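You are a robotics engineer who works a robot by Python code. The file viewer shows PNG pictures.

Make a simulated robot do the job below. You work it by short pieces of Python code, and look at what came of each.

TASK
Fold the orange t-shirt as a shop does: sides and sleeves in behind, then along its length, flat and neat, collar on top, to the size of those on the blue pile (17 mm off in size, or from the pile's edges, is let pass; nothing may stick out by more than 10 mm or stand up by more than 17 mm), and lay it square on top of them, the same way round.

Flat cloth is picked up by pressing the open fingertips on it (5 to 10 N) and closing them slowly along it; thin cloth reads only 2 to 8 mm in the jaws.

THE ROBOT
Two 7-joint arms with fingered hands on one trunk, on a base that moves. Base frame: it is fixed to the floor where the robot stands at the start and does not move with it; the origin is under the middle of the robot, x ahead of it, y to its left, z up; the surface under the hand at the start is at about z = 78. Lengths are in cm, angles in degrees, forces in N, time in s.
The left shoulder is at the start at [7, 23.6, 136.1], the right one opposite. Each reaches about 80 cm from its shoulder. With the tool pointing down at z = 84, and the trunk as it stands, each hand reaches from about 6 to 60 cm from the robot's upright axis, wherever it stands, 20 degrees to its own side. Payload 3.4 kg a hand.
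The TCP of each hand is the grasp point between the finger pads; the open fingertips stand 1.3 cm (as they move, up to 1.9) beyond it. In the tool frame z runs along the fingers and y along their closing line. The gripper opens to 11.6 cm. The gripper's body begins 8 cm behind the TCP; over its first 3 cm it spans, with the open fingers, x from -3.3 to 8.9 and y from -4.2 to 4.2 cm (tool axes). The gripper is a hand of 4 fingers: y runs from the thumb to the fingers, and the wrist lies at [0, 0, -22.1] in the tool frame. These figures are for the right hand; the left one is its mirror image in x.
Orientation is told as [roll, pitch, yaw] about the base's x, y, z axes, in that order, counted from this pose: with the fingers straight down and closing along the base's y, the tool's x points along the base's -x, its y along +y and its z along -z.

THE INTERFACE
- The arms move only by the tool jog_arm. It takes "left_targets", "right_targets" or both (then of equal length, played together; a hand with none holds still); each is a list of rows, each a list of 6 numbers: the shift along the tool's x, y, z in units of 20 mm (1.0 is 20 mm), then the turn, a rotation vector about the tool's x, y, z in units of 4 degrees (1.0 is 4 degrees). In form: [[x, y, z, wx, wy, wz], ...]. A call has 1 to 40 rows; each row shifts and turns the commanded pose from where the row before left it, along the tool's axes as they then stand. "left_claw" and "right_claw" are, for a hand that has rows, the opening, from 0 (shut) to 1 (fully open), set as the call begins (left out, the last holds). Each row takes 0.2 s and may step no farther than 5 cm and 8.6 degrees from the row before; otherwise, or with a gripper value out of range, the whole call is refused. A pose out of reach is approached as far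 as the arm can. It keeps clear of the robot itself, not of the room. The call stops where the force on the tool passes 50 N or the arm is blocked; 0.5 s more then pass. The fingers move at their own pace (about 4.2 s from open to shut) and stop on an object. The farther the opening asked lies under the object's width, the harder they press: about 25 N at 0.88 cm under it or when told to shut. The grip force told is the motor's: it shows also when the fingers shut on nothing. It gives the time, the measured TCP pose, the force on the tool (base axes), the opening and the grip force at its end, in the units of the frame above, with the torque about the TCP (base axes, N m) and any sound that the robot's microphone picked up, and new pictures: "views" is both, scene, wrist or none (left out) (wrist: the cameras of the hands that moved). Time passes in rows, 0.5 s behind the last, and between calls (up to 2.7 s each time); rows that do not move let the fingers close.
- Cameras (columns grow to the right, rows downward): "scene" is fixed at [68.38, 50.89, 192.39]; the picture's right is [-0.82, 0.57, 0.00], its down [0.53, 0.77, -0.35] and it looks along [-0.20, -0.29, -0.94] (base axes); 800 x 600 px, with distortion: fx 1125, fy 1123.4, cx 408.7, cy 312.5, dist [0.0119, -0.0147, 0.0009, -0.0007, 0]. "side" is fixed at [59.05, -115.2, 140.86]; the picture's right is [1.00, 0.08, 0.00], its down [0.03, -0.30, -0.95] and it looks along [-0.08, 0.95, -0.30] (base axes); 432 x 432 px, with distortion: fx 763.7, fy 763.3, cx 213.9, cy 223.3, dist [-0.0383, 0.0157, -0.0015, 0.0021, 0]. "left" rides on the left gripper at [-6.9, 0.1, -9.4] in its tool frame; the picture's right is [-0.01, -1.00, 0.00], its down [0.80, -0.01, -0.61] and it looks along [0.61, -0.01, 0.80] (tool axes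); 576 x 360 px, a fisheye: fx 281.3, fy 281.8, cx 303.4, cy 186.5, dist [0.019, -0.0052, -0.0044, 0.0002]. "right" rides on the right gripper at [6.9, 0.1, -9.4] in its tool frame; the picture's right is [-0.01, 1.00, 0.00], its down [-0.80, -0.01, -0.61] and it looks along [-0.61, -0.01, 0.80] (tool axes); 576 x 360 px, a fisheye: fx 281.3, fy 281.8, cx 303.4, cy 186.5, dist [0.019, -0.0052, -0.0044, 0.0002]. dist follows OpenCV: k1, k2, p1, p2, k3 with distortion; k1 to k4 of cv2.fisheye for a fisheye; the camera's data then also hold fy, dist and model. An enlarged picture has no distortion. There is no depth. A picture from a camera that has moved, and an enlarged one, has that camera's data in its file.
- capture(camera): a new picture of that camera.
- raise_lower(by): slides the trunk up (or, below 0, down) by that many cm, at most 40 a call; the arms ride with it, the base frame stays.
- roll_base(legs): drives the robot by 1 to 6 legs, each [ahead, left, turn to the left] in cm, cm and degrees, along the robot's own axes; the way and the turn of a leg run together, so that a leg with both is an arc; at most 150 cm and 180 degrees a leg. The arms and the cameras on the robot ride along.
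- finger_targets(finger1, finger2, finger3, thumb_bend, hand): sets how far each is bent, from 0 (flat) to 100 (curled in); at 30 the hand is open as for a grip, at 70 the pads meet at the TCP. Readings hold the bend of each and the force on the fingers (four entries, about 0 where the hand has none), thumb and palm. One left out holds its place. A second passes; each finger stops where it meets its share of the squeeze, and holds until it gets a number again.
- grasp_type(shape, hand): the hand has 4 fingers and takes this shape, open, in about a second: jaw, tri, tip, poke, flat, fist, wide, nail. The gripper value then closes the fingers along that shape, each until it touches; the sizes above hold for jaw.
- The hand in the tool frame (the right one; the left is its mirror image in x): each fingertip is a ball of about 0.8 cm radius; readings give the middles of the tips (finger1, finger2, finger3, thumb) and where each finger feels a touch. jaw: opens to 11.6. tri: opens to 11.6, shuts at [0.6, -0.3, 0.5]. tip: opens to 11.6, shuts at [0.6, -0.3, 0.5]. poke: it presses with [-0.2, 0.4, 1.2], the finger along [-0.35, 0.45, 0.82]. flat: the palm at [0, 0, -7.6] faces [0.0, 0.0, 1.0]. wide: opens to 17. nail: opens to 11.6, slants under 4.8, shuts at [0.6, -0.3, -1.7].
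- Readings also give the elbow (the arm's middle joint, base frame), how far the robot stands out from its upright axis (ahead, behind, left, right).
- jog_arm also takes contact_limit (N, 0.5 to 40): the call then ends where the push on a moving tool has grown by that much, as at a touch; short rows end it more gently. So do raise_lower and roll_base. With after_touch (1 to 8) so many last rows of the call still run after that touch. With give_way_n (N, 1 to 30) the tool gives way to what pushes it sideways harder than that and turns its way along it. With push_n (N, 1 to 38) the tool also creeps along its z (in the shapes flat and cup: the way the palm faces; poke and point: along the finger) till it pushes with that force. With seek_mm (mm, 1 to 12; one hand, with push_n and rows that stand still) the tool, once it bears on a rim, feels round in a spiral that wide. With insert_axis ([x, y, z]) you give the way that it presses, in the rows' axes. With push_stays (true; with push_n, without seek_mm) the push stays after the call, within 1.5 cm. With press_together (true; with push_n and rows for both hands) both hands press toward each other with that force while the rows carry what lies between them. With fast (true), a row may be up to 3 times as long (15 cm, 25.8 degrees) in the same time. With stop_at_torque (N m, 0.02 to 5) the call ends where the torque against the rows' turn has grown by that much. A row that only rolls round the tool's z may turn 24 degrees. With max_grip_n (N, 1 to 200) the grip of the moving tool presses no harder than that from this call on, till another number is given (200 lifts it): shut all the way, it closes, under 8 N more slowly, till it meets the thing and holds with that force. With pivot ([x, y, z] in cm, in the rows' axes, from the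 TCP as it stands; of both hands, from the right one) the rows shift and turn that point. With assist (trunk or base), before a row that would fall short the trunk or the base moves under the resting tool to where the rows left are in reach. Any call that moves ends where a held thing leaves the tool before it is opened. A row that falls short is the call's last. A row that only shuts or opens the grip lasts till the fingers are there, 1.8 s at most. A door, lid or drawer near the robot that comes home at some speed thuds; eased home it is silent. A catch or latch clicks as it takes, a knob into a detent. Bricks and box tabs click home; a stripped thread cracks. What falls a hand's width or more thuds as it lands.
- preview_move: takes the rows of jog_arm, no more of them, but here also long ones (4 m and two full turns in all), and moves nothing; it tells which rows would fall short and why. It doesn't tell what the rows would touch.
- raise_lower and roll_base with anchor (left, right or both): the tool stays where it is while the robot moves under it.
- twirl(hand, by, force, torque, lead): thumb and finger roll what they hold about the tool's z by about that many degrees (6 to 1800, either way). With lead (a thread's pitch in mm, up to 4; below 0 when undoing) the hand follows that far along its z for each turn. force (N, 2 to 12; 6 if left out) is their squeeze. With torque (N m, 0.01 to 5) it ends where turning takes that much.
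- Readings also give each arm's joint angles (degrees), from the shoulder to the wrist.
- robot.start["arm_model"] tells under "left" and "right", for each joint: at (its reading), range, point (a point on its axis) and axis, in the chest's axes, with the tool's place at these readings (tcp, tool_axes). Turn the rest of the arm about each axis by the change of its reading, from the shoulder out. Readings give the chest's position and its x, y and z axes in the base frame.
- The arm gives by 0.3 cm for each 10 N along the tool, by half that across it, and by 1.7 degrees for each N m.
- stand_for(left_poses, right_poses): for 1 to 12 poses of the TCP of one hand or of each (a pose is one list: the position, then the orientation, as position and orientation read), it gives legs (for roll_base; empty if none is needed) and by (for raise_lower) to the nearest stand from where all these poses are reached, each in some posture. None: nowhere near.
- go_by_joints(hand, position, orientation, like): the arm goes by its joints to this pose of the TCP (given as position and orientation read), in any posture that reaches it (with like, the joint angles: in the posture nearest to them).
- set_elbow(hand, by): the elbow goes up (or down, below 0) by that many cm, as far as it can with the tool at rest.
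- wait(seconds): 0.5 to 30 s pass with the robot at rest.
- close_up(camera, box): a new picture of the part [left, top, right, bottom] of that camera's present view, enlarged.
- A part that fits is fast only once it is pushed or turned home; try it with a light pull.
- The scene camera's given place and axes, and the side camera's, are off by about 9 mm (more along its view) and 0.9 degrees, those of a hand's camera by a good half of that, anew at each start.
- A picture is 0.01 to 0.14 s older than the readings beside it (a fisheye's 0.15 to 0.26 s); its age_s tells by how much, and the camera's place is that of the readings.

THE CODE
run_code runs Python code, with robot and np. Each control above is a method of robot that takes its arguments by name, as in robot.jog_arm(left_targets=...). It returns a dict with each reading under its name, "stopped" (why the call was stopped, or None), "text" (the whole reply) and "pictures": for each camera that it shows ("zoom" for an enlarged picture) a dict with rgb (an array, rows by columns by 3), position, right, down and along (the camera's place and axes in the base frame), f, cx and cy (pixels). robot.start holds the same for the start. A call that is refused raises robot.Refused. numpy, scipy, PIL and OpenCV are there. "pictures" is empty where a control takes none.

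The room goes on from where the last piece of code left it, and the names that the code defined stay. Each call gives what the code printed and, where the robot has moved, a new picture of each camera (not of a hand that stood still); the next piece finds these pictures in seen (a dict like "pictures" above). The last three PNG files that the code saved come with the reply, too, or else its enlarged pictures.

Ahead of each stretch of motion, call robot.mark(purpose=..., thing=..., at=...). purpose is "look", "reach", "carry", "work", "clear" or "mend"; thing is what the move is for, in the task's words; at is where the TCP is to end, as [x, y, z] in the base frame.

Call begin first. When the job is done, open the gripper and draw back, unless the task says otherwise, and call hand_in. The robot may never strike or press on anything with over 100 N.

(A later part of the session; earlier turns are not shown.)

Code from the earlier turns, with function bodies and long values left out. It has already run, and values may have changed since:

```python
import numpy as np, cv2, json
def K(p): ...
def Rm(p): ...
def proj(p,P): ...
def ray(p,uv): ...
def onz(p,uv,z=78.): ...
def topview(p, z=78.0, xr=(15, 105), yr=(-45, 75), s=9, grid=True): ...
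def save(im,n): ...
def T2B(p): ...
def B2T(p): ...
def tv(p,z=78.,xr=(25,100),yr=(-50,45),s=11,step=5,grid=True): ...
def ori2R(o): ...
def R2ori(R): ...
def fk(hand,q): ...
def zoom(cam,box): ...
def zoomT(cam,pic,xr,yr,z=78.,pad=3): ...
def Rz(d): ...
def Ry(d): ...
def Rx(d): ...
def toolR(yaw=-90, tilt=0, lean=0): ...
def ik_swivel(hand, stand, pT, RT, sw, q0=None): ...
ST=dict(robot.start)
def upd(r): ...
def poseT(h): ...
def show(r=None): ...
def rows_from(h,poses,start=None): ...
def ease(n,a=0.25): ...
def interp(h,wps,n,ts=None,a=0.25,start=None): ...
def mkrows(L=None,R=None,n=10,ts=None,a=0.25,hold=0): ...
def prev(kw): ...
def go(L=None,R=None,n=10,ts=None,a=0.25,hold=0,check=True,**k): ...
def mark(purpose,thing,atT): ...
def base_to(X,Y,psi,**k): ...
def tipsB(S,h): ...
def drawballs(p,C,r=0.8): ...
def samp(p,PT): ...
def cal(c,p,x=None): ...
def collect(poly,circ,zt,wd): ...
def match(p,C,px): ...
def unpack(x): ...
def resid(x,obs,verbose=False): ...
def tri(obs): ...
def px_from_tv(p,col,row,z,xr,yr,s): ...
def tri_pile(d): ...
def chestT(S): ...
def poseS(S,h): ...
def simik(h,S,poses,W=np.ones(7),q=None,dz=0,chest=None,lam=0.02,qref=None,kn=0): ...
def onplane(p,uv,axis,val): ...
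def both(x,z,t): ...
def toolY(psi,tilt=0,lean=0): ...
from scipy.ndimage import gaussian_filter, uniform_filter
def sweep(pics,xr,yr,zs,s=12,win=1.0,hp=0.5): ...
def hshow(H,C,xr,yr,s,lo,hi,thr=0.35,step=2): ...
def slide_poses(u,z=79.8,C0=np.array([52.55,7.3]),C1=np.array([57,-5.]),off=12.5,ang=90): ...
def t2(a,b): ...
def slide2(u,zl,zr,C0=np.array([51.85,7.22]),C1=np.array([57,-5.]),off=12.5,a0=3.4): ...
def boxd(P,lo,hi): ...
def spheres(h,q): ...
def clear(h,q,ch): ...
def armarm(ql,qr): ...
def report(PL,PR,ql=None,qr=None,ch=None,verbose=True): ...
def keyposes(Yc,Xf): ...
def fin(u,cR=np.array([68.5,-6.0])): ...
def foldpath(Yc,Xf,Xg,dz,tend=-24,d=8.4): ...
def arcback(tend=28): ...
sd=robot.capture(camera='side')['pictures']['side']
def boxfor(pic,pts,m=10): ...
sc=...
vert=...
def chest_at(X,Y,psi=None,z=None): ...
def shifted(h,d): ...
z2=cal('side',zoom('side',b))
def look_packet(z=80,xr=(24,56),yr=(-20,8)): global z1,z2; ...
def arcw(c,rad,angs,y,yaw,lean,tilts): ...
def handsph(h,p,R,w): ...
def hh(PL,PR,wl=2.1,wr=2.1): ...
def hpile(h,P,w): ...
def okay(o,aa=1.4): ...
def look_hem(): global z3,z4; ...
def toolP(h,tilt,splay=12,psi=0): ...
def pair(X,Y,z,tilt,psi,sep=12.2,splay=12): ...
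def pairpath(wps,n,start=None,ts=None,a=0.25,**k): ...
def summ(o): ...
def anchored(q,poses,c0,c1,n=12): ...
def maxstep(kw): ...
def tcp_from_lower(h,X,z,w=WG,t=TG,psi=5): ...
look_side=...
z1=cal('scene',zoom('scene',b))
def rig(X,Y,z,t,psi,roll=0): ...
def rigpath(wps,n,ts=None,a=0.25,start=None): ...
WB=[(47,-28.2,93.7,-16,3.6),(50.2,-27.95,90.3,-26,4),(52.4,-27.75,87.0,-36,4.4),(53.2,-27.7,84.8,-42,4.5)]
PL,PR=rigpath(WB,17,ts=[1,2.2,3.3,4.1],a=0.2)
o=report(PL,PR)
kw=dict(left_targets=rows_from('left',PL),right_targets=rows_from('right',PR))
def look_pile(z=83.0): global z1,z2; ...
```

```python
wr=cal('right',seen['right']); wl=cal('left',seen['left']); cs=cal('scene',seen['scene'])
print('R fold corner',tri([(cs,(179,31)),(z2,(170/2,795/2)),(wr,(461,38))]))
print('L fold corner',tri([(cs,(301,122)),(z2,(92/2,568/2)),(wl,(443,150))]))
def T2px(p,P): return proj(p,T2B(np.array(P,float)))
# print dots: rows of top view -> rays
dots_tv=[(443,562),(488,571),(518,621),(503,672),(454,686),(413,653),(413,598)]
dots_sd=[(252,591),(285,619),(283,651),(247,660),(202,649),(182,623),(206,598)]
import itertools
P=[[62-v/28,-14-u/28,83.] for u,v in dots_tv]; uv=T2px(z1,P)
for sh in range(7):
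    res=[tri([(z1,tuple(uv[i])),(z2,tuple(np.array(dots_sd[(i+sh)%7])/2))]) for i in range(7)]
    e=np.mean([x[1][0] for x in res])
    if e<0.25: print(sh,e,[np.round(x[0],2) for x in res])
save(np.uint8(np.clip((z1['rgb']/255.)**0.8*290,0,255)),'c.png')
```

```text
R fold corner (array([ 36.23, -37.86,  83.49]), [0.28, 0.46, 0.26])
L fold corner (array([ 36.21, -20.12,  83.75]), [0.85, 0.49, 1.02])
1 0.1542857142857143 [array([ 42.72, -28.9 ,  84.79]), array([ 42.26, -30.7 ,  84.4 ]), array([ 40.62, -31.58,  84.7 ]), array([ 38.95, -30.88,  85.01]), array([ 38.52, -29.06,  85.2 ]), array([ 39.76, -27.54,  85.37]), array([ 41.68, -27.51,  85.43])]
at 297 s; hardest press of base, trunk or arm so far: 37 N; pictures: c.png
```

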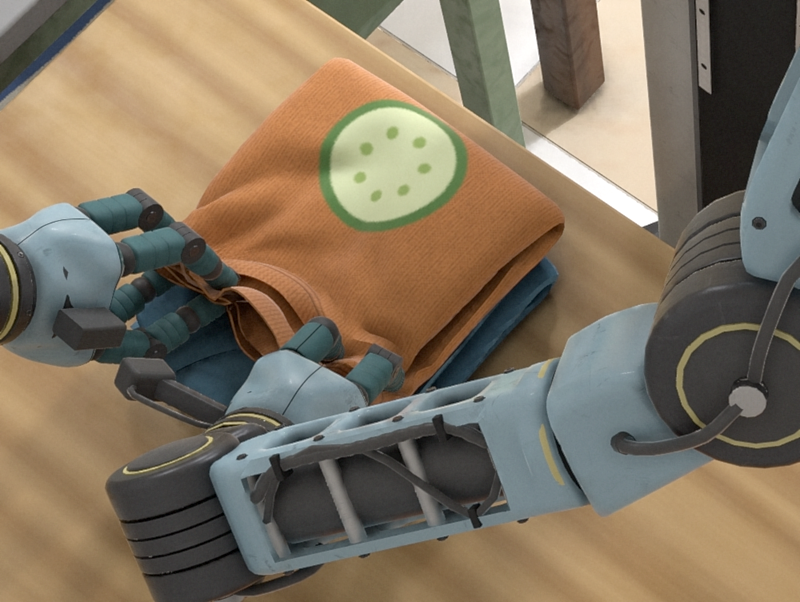

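```python
PL,PR=rigpath([(54.0,-27.5,84.4,-43,3.8)],5)
QL,QR=rigpath([(54.2,-27.5,84.6,-43,3.8),(57.6,-27.3,84.55,-40,3.8),(61.0,-27.1,84.3,-30,3.8)],16,start=(PL[-1],PR[-1]),ts=[1.2,3.4,5.6],a=0.15)
o=report(PL+QL,PR+QR); print('min j4',[round(min(k[0][3] for k in o[h]['o'])) for h in('left','right')],hpile('left',QL,2.2),hpile('right',QR,2.2))
kw=dict(left_targets=rows_from('left',PL+QL),right_targets=rows_from('right',PR+QR))
if okay(o) and prev(kw):
    r=upd(robot.jog_arm(left_targets=kw['left_targets'][:5],right_targets=kw['right_targets'][:5])); show(r)
    mark('clear','orange t-shirt',QL[-1][0])
    r=upd(robot.jog_arm(left_targets=kw['left_targets'][5:],right_targets=kw['right_targets'][5:],left_claw=2.3/11.6,right_claw=2.3/11.6)); show(r); look_pile(84)
    print(ST['left_fingertips'],ST['right_fingertips'])
```

```text
left end [ 37.   4. -62.  47.  69. -80.  41.] elbow [ 50.1    2.2  116.52] err 0.0 lim j2 24 {'torso': 4.6, 'col': 15.9, 'wall': 31.5, 'table': 10.0, 'pile': 6.4}
right end [  51.   15.  -91.   47.   92.  -79. -153.] elbow [ 50.67 -48.95 120.52] err 0.0 lim j7 17 {'torso': 6.8, 'col': 18.2, 'wall': 71.0, 'table': 10.2, 'pile': 6.8}
arm-arm 2.2
min j4 [40, 41] 0.0 0.1
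preview: every row is in reach
t 301.5 base T [ 24.14 -19.22] psi -3.6 chest z 137.62
left T [ 53.56 -21.52  84.39] ori [-44.1 -10.6 -77.2] F [-2.46  1.83  0.4 ] w 0.0 gf 20.3 elbow [ 48.     2.73 114.8 ] q [ 31.   4. -61.  49.  74. -86.  43.]
right T [ 54.32 -33.53  84.45] ori [43.4 -6.6 85.9] F [-1.19 -0.77  0.5 ] w 0.0 gf 20.6 elbow [ 49.18 -49.81 119.2 ] q [  47.   18.  -92.   52.   96.  -86. -150.]
t 305.9 base T [ 24.14 -19.22] psi -3.6 chest z 137.6
left T [ 60.63 -21.12  84.3 ] ori [-31.1 -12.5 -80.1] F [-1.41  1.18 -0.4 ] w 2.44 gf 0.1 elbow [ 49.84   2.57 116.2 ] q [ 36.   4. -61.  48.  68. -81.  41.]
right T [ 61.34 -33.11  84.28] ori [30.6 -8.4 87.6] F [-0.49 -0.89 -0.8 ] w 2.23 gf 0.0 elbow [ 50.76 -49.16 120.7 ] q [  52.   16.  -92.   49.   93.  -78. -153.]
[[-1.89, 2.02, 0.36], [1.87, 1.9, 0.53], [1.9, -2.0, 0.44], [-1.9, -2.01, 0.36]] [[1.94, 2.01, 0.49], [-1.9, 1.94, 0.49], [-1.86, -1.98, 0.54], [1.9, -1.86, 0.48]]
at 306 s; hardest press of base, trunk or arm so far: 37 N; pictures: scene, right, left, side, a.png, b.png
```

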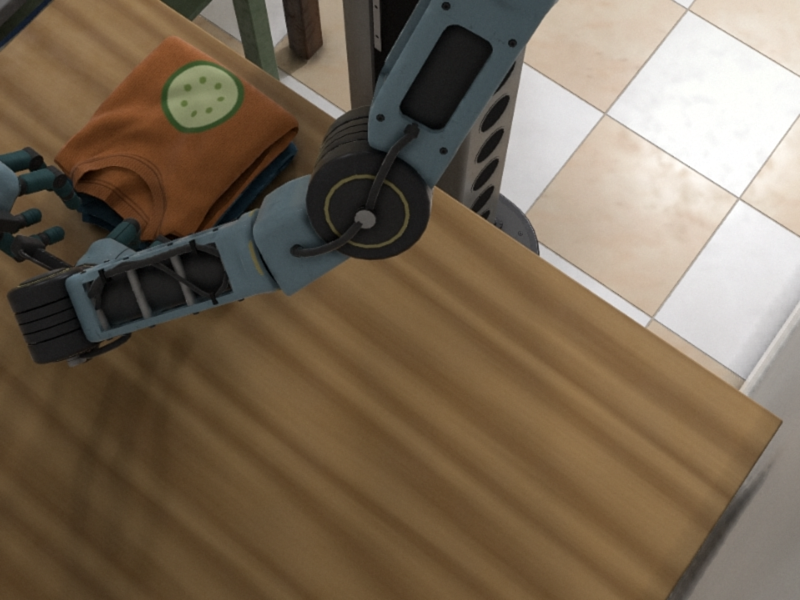

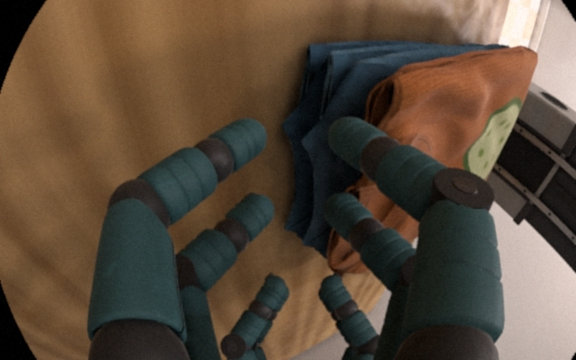

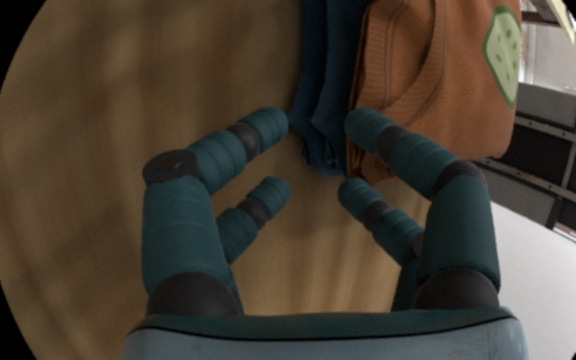

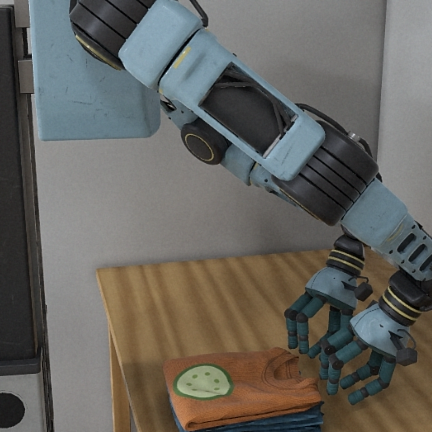

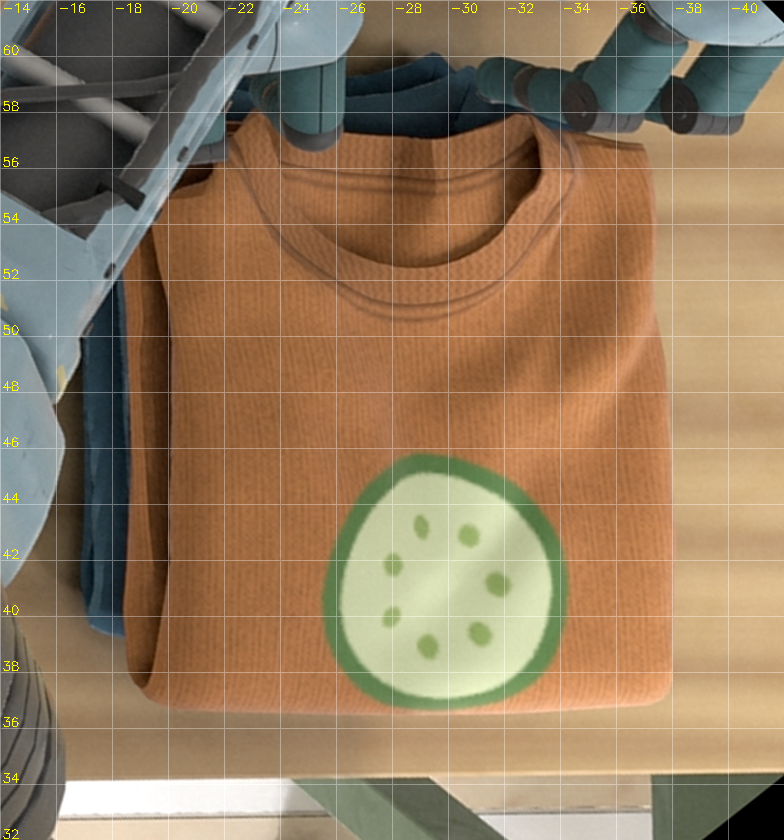

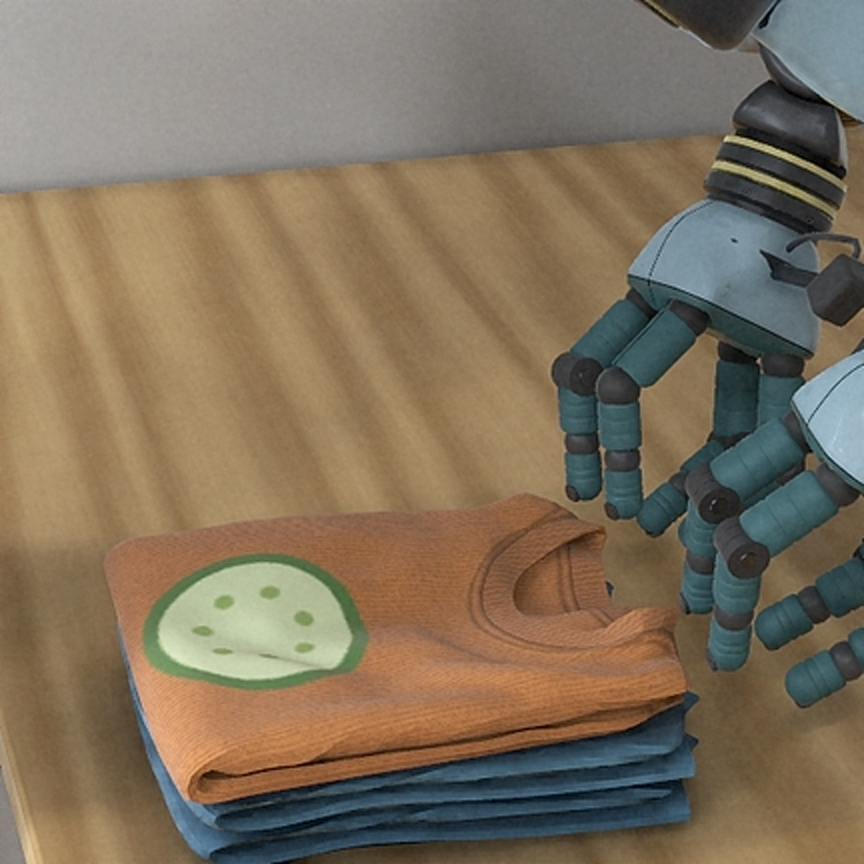

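```python
show()
zl=cal('left',zoom('left',[290,0,540,200])); zr=cal('right',zoom('right',[280,20,550,290]))
save(np.uint8(np.clip((np.hstack([zl['rgb'],zr['rgb']])/255.)**0.8*300,0,255)),'a.png')
b=boxfor(cal('scene',sc),[(33,-16,78),(33,-40,84),(62,-16,78),(62,-40,84)],2); z1=cal('scene',zoom('scene',b)); save(np.uint8(np.clip((z1['rgb']/255.)**0.8*290,0,255)),'b.png')
xr=(35,60); yr=(-39,-18)
H,C=sweep([z1,z2],xr,yr,np.arange(82,87,0.08),s=16,win=1.8,hp=0.4)
save(hshow(H,C,xr,yr,16,81.55,86,thr=0.22),'c.png')
```

```text
t 305.9 base T [ 24.14 -19.22] psi -3.6 chest z 137.6
left T [ 60.63 -21.12  84.3 ] ori [-31.1 -12.5 -80.1] F [-1.41  1.18 -0.4 ] w 2.44 gf 0.1 elbow [ 49.84   2.57 116.2 ] q [ 36.   4. -61.  48.  68. -81.  41.]
right T [ 61.34 -33.11  84.28] ori [30.6 -8.4 87.6] F [-0.49 -0.89 -0.8 ] w 2.23 gf 0.0 elbow [ 50.76 -49.16 120.7 ] q [  52.   16.  -92.   49.   93.  -78. -153.]
at 306 s; hardest press of base, trunk or arm so far: 37 N; pictures: a.png, b.png, c.png
```

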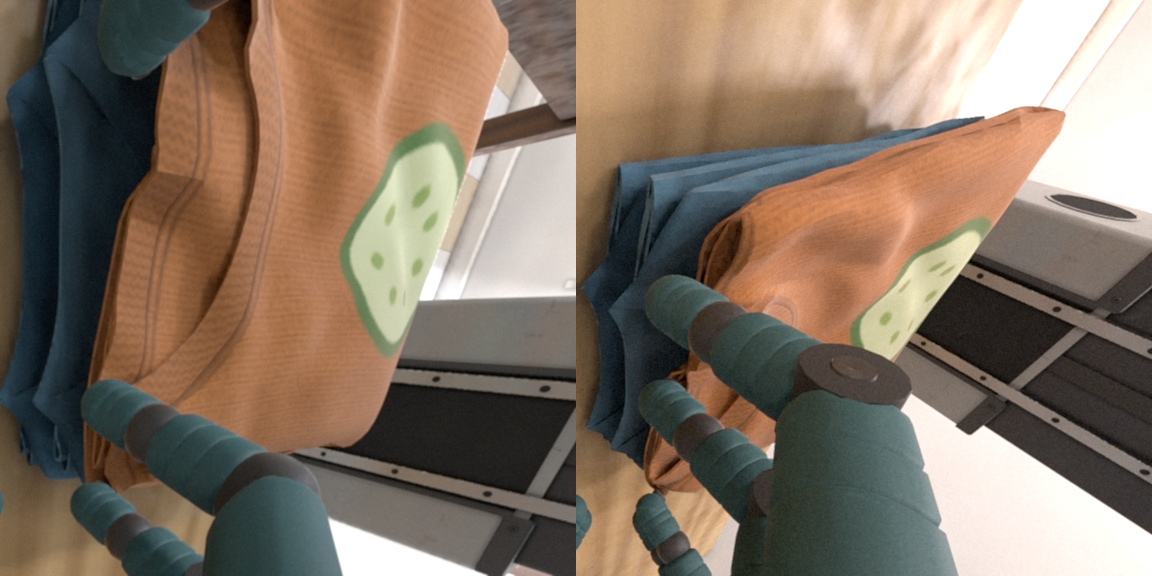

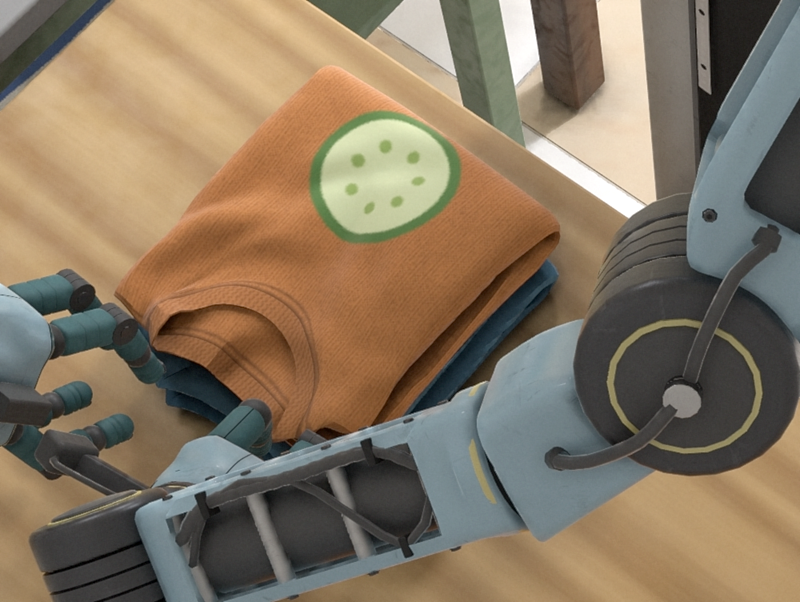

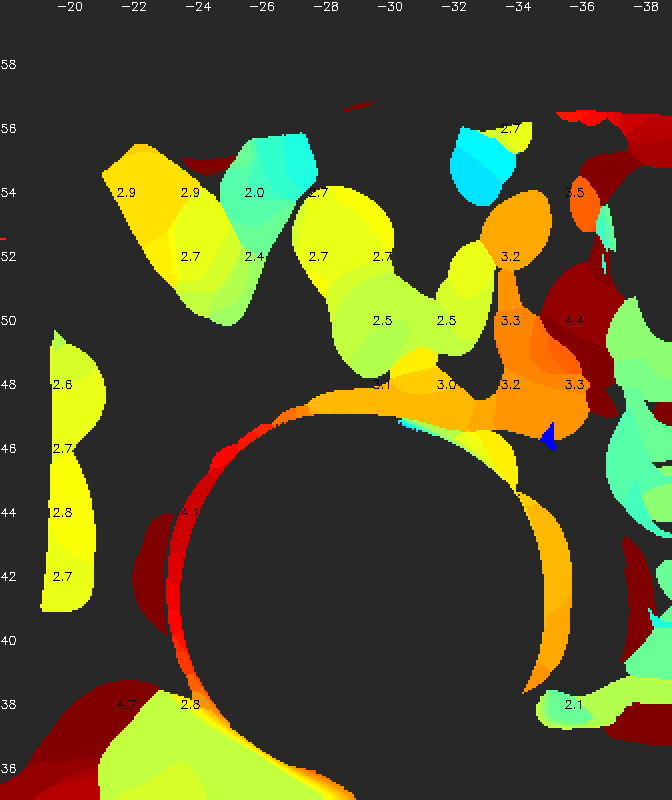

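```python
def sweep2(pics,xr,yr,zs,s=16,win=1.8,hp=0.4,pairs=None):
    sc_=[]
    for z in zs:
        ims=[];ms=[]
        for p in pics:
            g=tv(p,z=z,xr=xr,yr=yr,s=s,grid=False).astype(float); m=(g[...,0]>0.9*g[...,2])&(g[...,0]>20)
            l=np.log(g[...,0]+g[...,1]+5); l=gaussian_filter(l,0.7); l=l-gaussian_filter(l,hp*s); l=np.tanh(l/0.04); ims.append(l*m); ms.append(m)
        tot=0;n=0
        for i in range(len(pics)):
            for j in range(i):
                f=lambda a:gaussian_filter(a,win*s/2)
                c=f(ims[i]*ims[j])/np.sqrt(f(ims[i]**2)*f(ims[j]**2)+1e-12); v=f((ms[i]&ms[j]).astype(float))>0.8
                tot=tot+c*v; n=n+v
        sc_.append(tot/np.maximum(n,1))
    sc_=np.array(sc_); return np.array(zs)[sc_.argmax(0)],sc_.max(0)
# sharp tiles from the scene and side cameras
def tiles(cam,pic,xs,ys,z=84.5):
    out=[]
    for x0,x1 in xs:
        for y0,y1 in ys:
            b=boxfor(cal(cam,pic),[(x,y,zz) for x in(x0,x1) for y in(y0,y1) for zz in(z-2,z+2)],1); out.append(cal(cam,zoom(cam,b)))
    return out
zw=cal('left',zoom('left',[400,0,540,180]))
xr=(35,60); yr=(-39,-18)
H,C=sweep2([z1,z2,zl],xr,yr,np.arange(82.4,86.6,0.08),s=16,win=1.8,hp=0.4)
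save(hshow(H,C,xr,yr,16,81.55,86,thr=0.12),'c.png')
dots1=[(386,147),(413,158),(418,181),(397,201),(369,207),(351,189),(358,160)]
dots2=[(203,631),(224,602),(270,592),(303,618),(305,647),(268,657),(223,650)]
for sh in range(7):
    res=[tri([(z1,dots1[i]),(z2,tuple(np.array(dots2[(i+sh)%7])/2))]) for i in range(7)]
    if np.mean([x[1][0] for x in res])<0.25: print([np.round(x[0],2) for x in res])
print('R tip',tri([(z1,(152,346)),(z2,(675/2,609/2))]),'R sh',tri([(z1,(115,293)),(z2,(687/2,690/2))]))
print('L tip',tri([(z1,(272,440)),(z2,(604/2,527/2))]),'L sh',tri([(z2,(528/2,493/2)),(z1,(372,425))]))
```

```text
[array([ 39.83, -30.67,  84.73]), array([ 39.37, -28.91,  84.67]), array([ 40.53, -27.43,  85.03]), array([ 42.42, -27.4 ,  85.24]), array([ 43.52, -28.74,  84.65]), array([ 43.18, -30.56,  84.39]), array([ 41.5 , -31.44,  84.64])]
R tip (array([ 58.19, -32.17,  85.1 ]), [0.02, 0.02]) R sh (array([ 56.92, -36.81,  84.26]), [0.13, 0.13])
L tip (array([ 58.2 , -23.12,  84.22]), [0.08, 0.08]) L sh (array([ 54.94, -19.4 ,  84.52]), [1.01, 1.01])
at 306 s; hardest press of base, trunk or arm so far: 37 N; pictures: c.png
```

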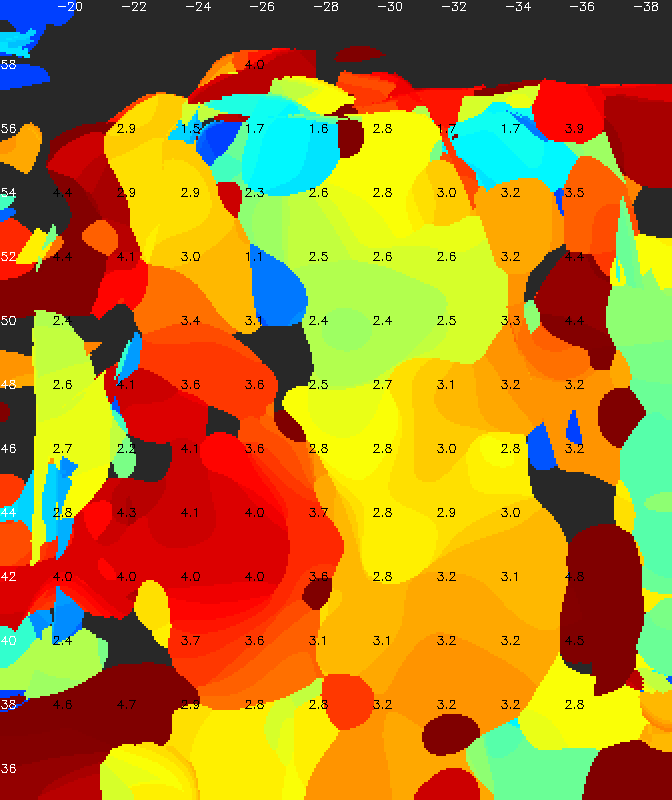

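```python
def patpose(X,z,Y=None,sep=9.8,yaw=9,splay=11,t=-47,psi=3):
    Y=-28.75+(X-38)*np.tan(np.radians(3)) if Y is None else Y
    e=Rz(psi)@np.array([0,sep/2,0]); c=np.array([X,Y,z],float)
    return (c+e,Rz(yaw)@toolP('left',t,splay,psi)),(c-e,Rz(-yaw)@toolP('right',t,splay,psi))
a,b=patpose(36.8,84.85); print(hh([a],[b],2.3,2.3))
for h,p in(('left',a),('right',b)):
    A,ra=handsph(h,*p,2.3); k=np.argsort(A[:,2]-ra)[:6]; print(h,[(np.round(A[i,:2],1),round(A[i,2]-ra[i],2)) for i in k])
def patpath(ws,n,start=None,ts=None,a=0.25):
    if ts is None:
        P=[(start[0][0] if start else poseT('left')[0])]+[w[0][0] for w in ws]; ts=np.cumsum(np.linalg.norm(np.diff(P,axis=0),axis=1)+1.5)
    return interp('left',[w[0] for w in ws],n,ts,a,start=start[0] if start else None),interp('right',[w[1] for w in ws],n,ts,a,start=start[1] if start else None)
PL,PR=patpath([patpose(60.5,88.8,sep=11.6,yaw=2,t=-27),patpose(50,90.5,sep=10.8,yaw=5,t=-36),patpose(36.8,89.0)],16)
QL,QR=patpath([patpose(36.8,84.85),patpose(39,89),patpose(42.3,84.85),patpose(45,89),patpose(47.8,84.85),patpose(50,89),patpose(52.3,84.85)],40,start=(PL[-1],PR[-1]))
o=report(PL+QL,PR+QR); print(hh(PL+QL,PR+QR,2.3,2.3),'min j4',[round(min(k[0][3] for k in o[h]['o'])) for h in('left','right')])
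print([round(float(min((handsph('left',*p,2.3)[0][:,2]-handsph('left',*p,2.3)[1]))),1) for p in PL],[round(p[0][0],1) for p in PL])
```

```text
2.2
left [(array([ 36.9, -22. ]), np.float64(82.04)), (array([ 39.3, -21.1]), np.float64(82.29)), (array([ 41.8, -20.1]), np.float64(82.38)), (array([ 38.2, -25.6]), np.float64(82.54)), (array([ 40.6, -24.6]), np.float64(82.78)), (array([ 43.1, -23.7]), np.float64(82.88))]
right [(array([ 37.6, -35.5]), np.float64(82.04)), (array([ 40.1, -36.2]), np.float64(82.29)), (array([ 42.7, -36.9]), np.float64(82.38)), (array([ 38.5, -31.9]), np.float64(82.54)), (array([ 41. , -32.6]), np.float64(82.78)), (array([ 43.6, -33.3]), np.float64(82.88))]
left end [ 29.   4. -60.  51.  75. -86.  51.] elbow [ 47.21   2.62 114.34] err 0.0 lim j6 26 {'torso': 5.1, 'col': 14.7, 'wall': 24.7, 'table': 10.0, 'pile': 6.3}
right end [  46.   22.  -92.   55.  104.  -83. -146.] elbow [ 48.4  -51.84 119.07] err 0.0 lim j7 19 {'torso': 7.5, 'col': 18.7, 'wall': 71.0, 'table': 10.0, 'pile': 6.3}
arm-arm 1.7
1.7 min j4 [48, 49]
[82.0, 83.0, 84.6, 86.2, 86.8, 87.3, 87.7, 87.8, 87.8, 87.7, 87.5, 87.2, 86.8, 86.5, 86.3, 86.2] [np.float64(60.6), np.float64(60.6), np.float64(60.5), np.float64(60.3), np.float64(59.4), np.float64(57.2), np.float64(54.4), np.float64(51.4), np.float64(48.8), np.float64(46.4), np.float64(43.9), np.float64(41.5), np.float64(39.3), np.float64(37.8), np.float64(36.9), np.float64(36.5)]
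at 306 s; hardest press of base, trunk or arm so far: 37 N; pictures: none, as the robot has not moved
```

```python
TP=-49
PL,PR=patpath([patpose(60.5,88.8,sep=11.6,yaw=2,t=-27),patpose(50,90.3,sep=10.8,yaw=5,t=-37),patpose(37.4,88.7,t=TP)],15)
o=report(PL,PR); kw=dict(left_targets=rows_from('left',PL),right_targets=rows_from('right',PR)); print(maxstep(kw))
if okay(o) and prev(kw):
    mark('work','orange t-shirt',patpose(37.4,84.9)[0][0])
    r=upd(robot.jog_arm(**kw)); show(r)
    dz=[-0.5]*6+[-0.3]*3
    r=upd(robot.jog_arm(left_targets=vert('left',dz),right_targets=vert('right',dz),contact_limit=5)); show(r); look_pile(84)
```

```text
left end [ 11.  19. -66.  91.  69. -81.  73.] elbow [ 39.3    9.83 111.65] err 0.0 lim j6 27 {'torso': 5.2, 'col': 15.0, 'wall': 25.2, 'table': 11.7, 'pile': 9.8}
right end [  40.   45.  -98.   98.   96.  -71. -127.] elbow [ 42.35 -61.44 121.03] err 0.0 lim j7 19 {'torso': 7.5, 'col': 18.8, 'wall': 71.0, 'table': 11.8, 'pile': 9.9}
arm-arm 1.7
[(3.2, 2.6), (3.1, 2.6)]
preview: every row is in reach
t 309.4 base T [ 24.14 -19.22] psi -3.6 chest z 137.59
left T [ 37.07 -23.87  88.68] ori [-49.4  -7.3 -69.6] F [-1.11  2.45 -0.7 ] w 2.44 gf 0.0 elbow [ 39.81  10.28 111.8 ] q [ 12.  20. -68.  91.  70. -80.  74.]
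right T [ 37.59 -33.66  88.66] ori [49.  -7.4 75.5] F [-1.12 -1.22 -1.4 ] w 2.26 gf 0.1 elbow [ 42.09 -61.51 121.2 ] q [  40.   46.  -98.   99.   95.  -71. -126.]
STOPPED: stopped in row 8 (right hand): the force on the tool changed by as much as was asked; the commanded pose now lies on the row's line, as far along as the tool got
t 311.6 base T [ 24.14 -19.22] psi -3.6 chest z 137.59
left T [ 37.2  -23.88  85.69] ori [-49.3  -7.3 -69.6] F [-2.14  1.84  1.  ] w 2.38 gf 0.0 elbow [ 39.73   9.05 111.51] q [ 12.  17. -68.  83.  70. -77.  69.]
right T [ 37.61 -33.63  85.69] ori [48.9 -7.4 75.5] F [ 0.61 -0.4   2.8 ] w 2.15 gf 0.0 elbow [ 42.01 -60.12 119.7 ] q [  37.   42.  -98.   92.   95.  -69. -130.]
at 312 s; hardest press of base, trunk or arm so far: 37 N; pictures: scene, right, left, side, a.png, b.png
```

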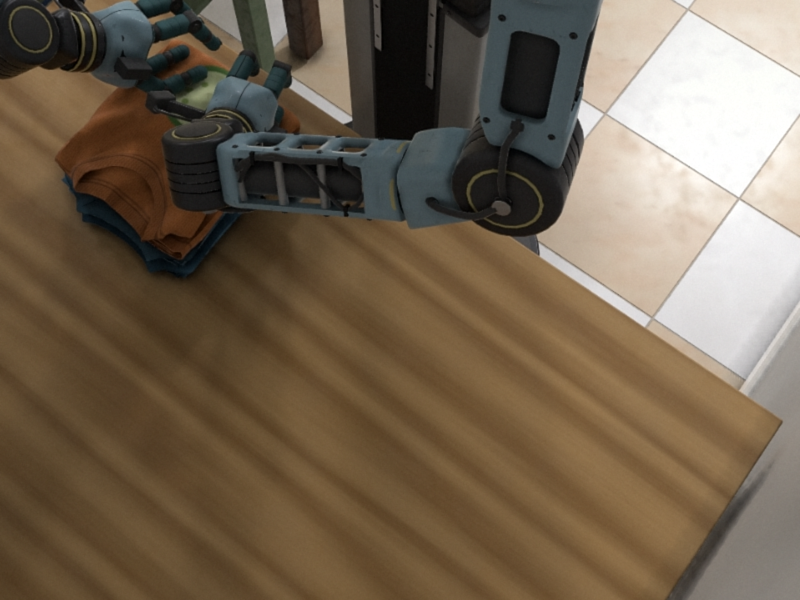

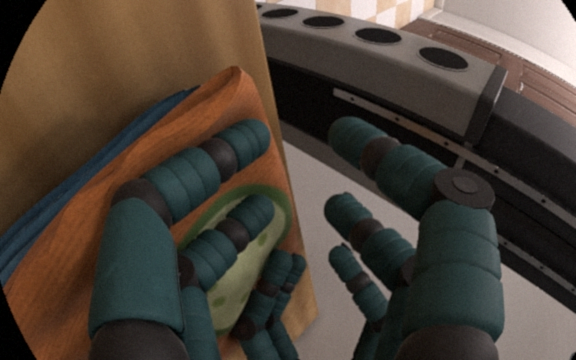

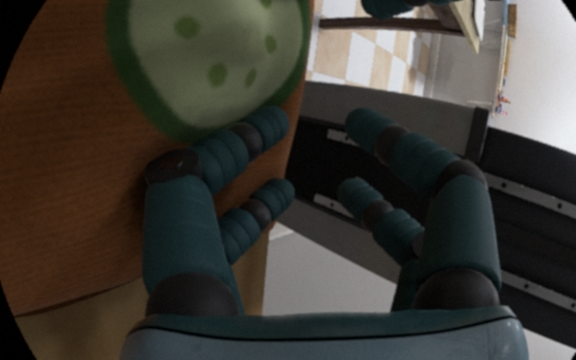

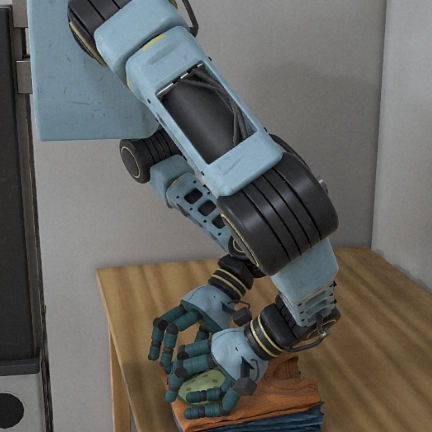

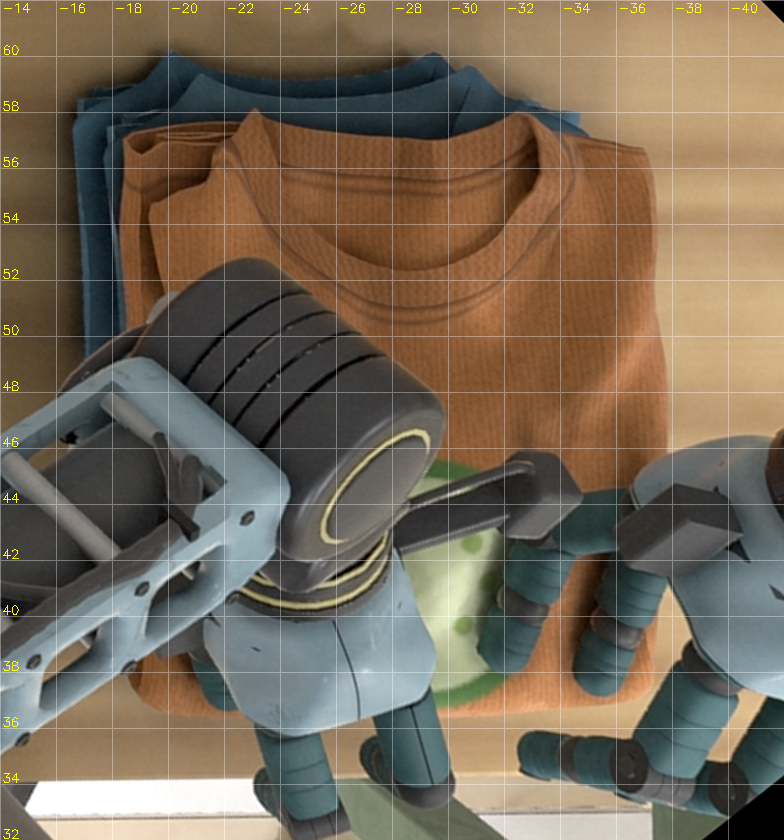

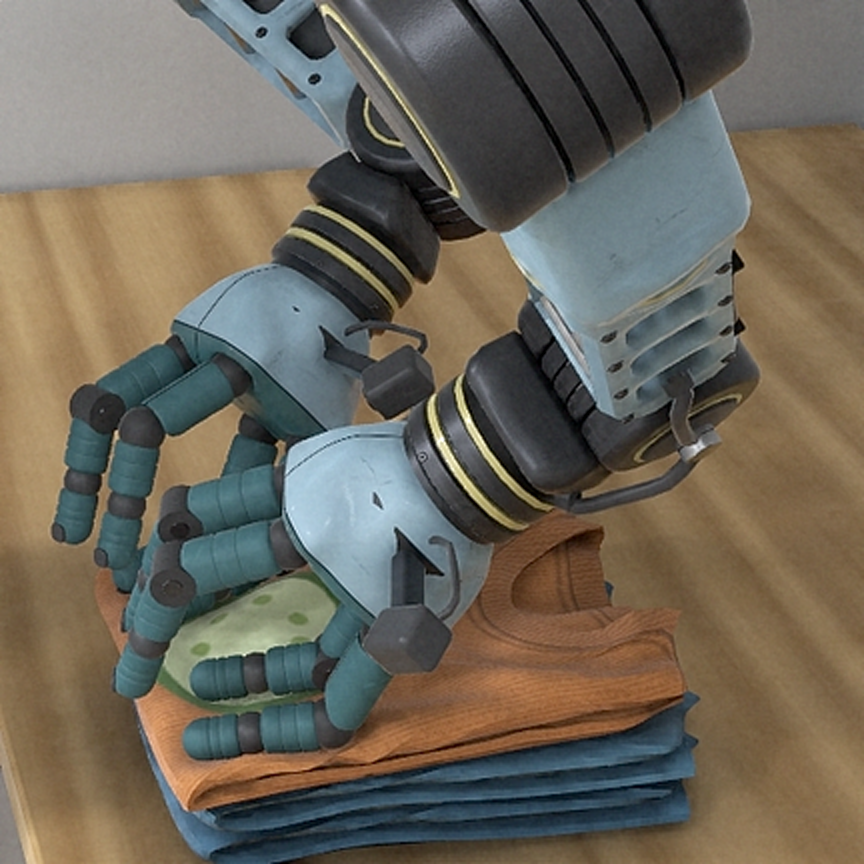

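```python
b=boxfor(cal('scene',sc),[(52,-17,82),(52,-25,85),(60,-17,82),(60,-25,85)],2); z4=cal('scene',zoom('scene',b)); save(np.uint8(np.clip((z4['rgb']/255.)**0.75*300,0,255)),'a.png')
b=boxfor(cal('scene',sc),[(52,-30,82),(52,-39,85),(60,-30,82),(60,-39,85)],2); z5=cal('scene',zoom('scene',b)); save(np.uint8(np.clip((z5['rgb']/255.)**0.75*300,0,255)),'b.png')
```

```text
at 312 s; hardest press of base, trunk or arm so far: 37 N; pictures: a.png, b.png
```

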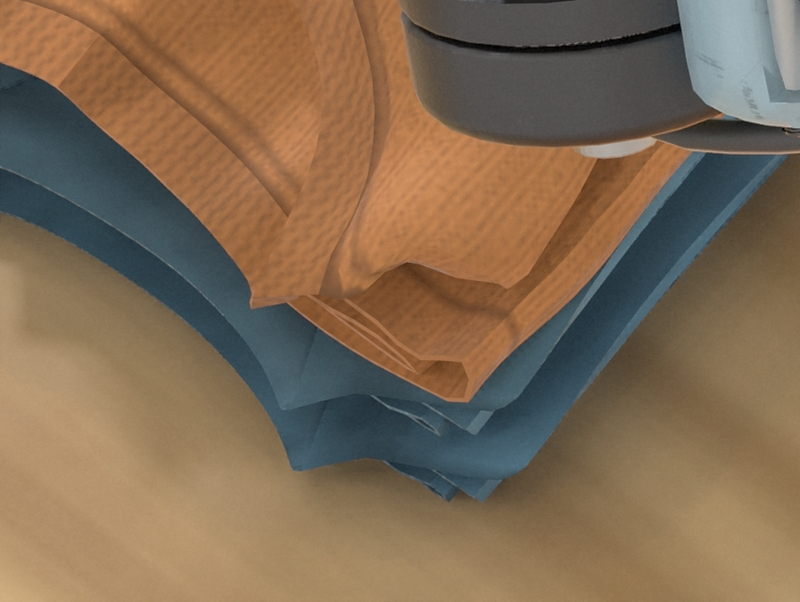

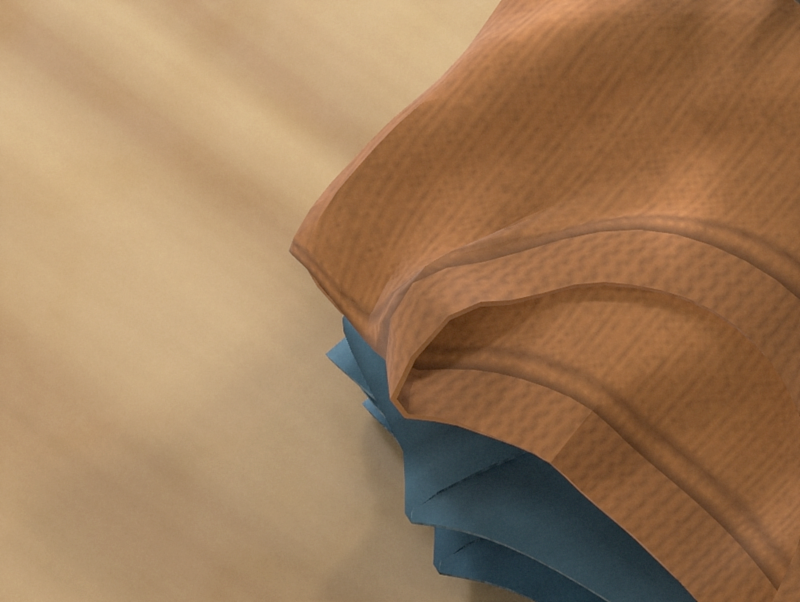

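```python
pl,Rl=poseT('left'); pr,Rr=poseT('right')
def low(h,p,R,w=2.3):
    A,ra=handsph(h,p,R,w); k=np.argsort(A[:,2]-ra)[:6]; return [(tuple(np.round(A[i,:2],1)),round(float(A[i,2]-ra[i]),2)) for i in k]
for yaw,sp,dy in[(6,8,-0.3),(3,6,-0.2),(0,6,0.0)]:
    RS2=Rz(yaw)@toolP('left',-47,sp,3)
    S=interp('left',[(pl+[0.3,0,0.95],Rl),(pl+[5,dy,0.95],RS2),(pl+[12.3,dy+0.5,0.85],RS2)],18,ts=[1,3,6],a=0.15)
    o=report(S,[(pr,Rr)]*18,verbose=False); print(yaw,sp,[hh([s],[(pr,Rr)],2.3,2.3) for s in S][::2],summ(o)); print(low('left',*S[-1]))
```

```text
6 8 [2.3, 2.3, 2.0, 1.9, 2.5, 3.9, 5.0, 5.1, 5.6] ({'l': {'err': 0.0, 'torso': 5.3, 'col': 14.9, 'wall': 25.8, 'pile': 7.0, 'lim': 'j6 26'}, 'r': {'err': 0.0, 'torso': 11.2, 'col': 19.4, 'wall': 73.0, 'pile': 7.0, 'lim': 'j7 42'}}, np.float64(1.8))
[((np.float64(50.0), np.float64(-21.8)), 83.8), ((np.float64(52.5), np.float64(-21.1)), 84.05), ((np.float64(51.0), np.float64(-25.4)), 84.16), ((np.float64(55.1), np.float64(-20.3)), 84.16), ((np.float64(53.5), np.float64(-24.7)), 84.41), ((np.float64(56.1), np.float64(-24.0)), 84.52)]
3 6 [2.3, 2.3, 1.8, 1.4, 1.7, 3.2, 4.5, 5.1, 5.6] ({'l': {'err': 0.0, 'torso': 4.7, 'col': 14.9, 'wall': 25.8, 'pile': 7.0, 'lim': 'j6 24'}, 'r': {'err': 0.0, 'torso': 11.2, 'col': 19.4, 'wall': 73.0, 'pile': 7.0, 'lim': 'j7 42'}}, np.float64(1.4))
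[((np.float64(50.1), np.float64(-21.7)), 83.84), ((np.float64(52.7), np.float64(-21.2)), 84.1), ((np.float64(50.8), np.float64(-25.4)), 84.11), ((np.float64(55.3), np.float64(-20.7)), 84.22), ((np.float64(53.4), np.float64(-24.9)), 84.37), ((np.float64(56.0), np.float64(-24.4)), 84.49)]
0 6 [2.3, 2.3, 1.7, 1.2, 1.3, 2.8, 4.2, 5.1, 5.6] ({'l': {'err': 0.0, 'torso': 4.5, 'col': 14.9, 'wall': 25.8, 'pile': 7.0, 'lim': 'j6 23'}, 'r': {'err': 0.0, 'torso': 11.2, 'col': 19.4, 'wall': 73.0, 'pile': 7.0, 'lim': 'j7 42'}}, np.float64(1.2))
[((np.float64(50.2), np.float64(-21.5)), 83.84), ((np.float64(52.8), np.float64(-21.1)), 84.1), ((np.float64(50.7), np.float64(-25.3)), 84.11), ((np.float64(55.5), np.float64(-20.8)), 84.22), ((np.float64(53.3), np.float64(-24.9)), 84.37), ((np.float64(56.0), np.float64(-24.5)), 84.49)]
at 312 s; hardest press of base, trunk or arm so far: 37 N; pictures: none, as the robot has not moved
```

```python
RS2=Rz(5)@toolP('left',-49,7.5,3)
S=interp('left',[(pl+[0.3,0,0.95],Rl),(pl+[5,-0.3,0.95],RS2),(pl+[10.8,0.1,0.85],RS2)],16,ts=[1,3,5.5],a=0.15)
o=report(S,[(pr,Rr)]*16); h_=hh(S,[(pr,Rr)]*16,2.3,2.3); print(h_); kw=dict(left_targets=rows_from('left',S))
z2old=z2
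if okay(o) and h_>1.3 and prev(kw):
    mark('work','orange t-shirt',S[-1][0])
    r=upd(robot.jog_arm(**kw)); show(r); look_pile(84)
    zl=cal('left',zoom('left',[60,0,360,260])); save(np.uint8(np.clip((zl['rgb']/255.)**0.75*300,0,255)),'c.png')
```

```text
left end [ 28.   5. -65.  58.  76. -90.  56.] elbow [ 46.57   2.68 114.08] err 0.0 lim j6 25 {'torso': 5.1, 'col': 14.9, 'wall': 25.8, 'table': 10.7, 'pile': 7.0}
right end [  37.   42.  -97.   91.   95.  -70. -130.] elbow [ 42.01 -60.16 119.61] err 0.0 lim j7 42 {'torso': 11.2, 'col': 19.4, 'wall': 73.0, 'table': 10.7, 'pile': 7.0}
arm-arm 1.7
1.7
preview: every row is in reach
t 315.3 base T [ 24.14 -19.22] psi -3.6 chest z 137.59
left T [ 47.95 -23.78  86.48] ori [-49.3  -5.  -76.2] F [-1.77  2.35 -0.7 ] w 2.32 gf 0.0 elbow [ 46.42   3.03 113.8 ] q [ 28.   5. -64.  59.  75. -90.  57.]
right T [ 37.61 -33.63  85.74] ori [49.  -7.3 75.5] F [ 0.1  -0.66  3.9 ] w 2.17 gf 0.1 elbow [ 42.01 -60.12 119.8 ] q [  37.   42.  -98.   92.   95.  -69. -130.]
at 316 s; hardest press of base, trunk or arm so far: 37 N; pictures: scene, left, side, a.png, b.png, c.png
```

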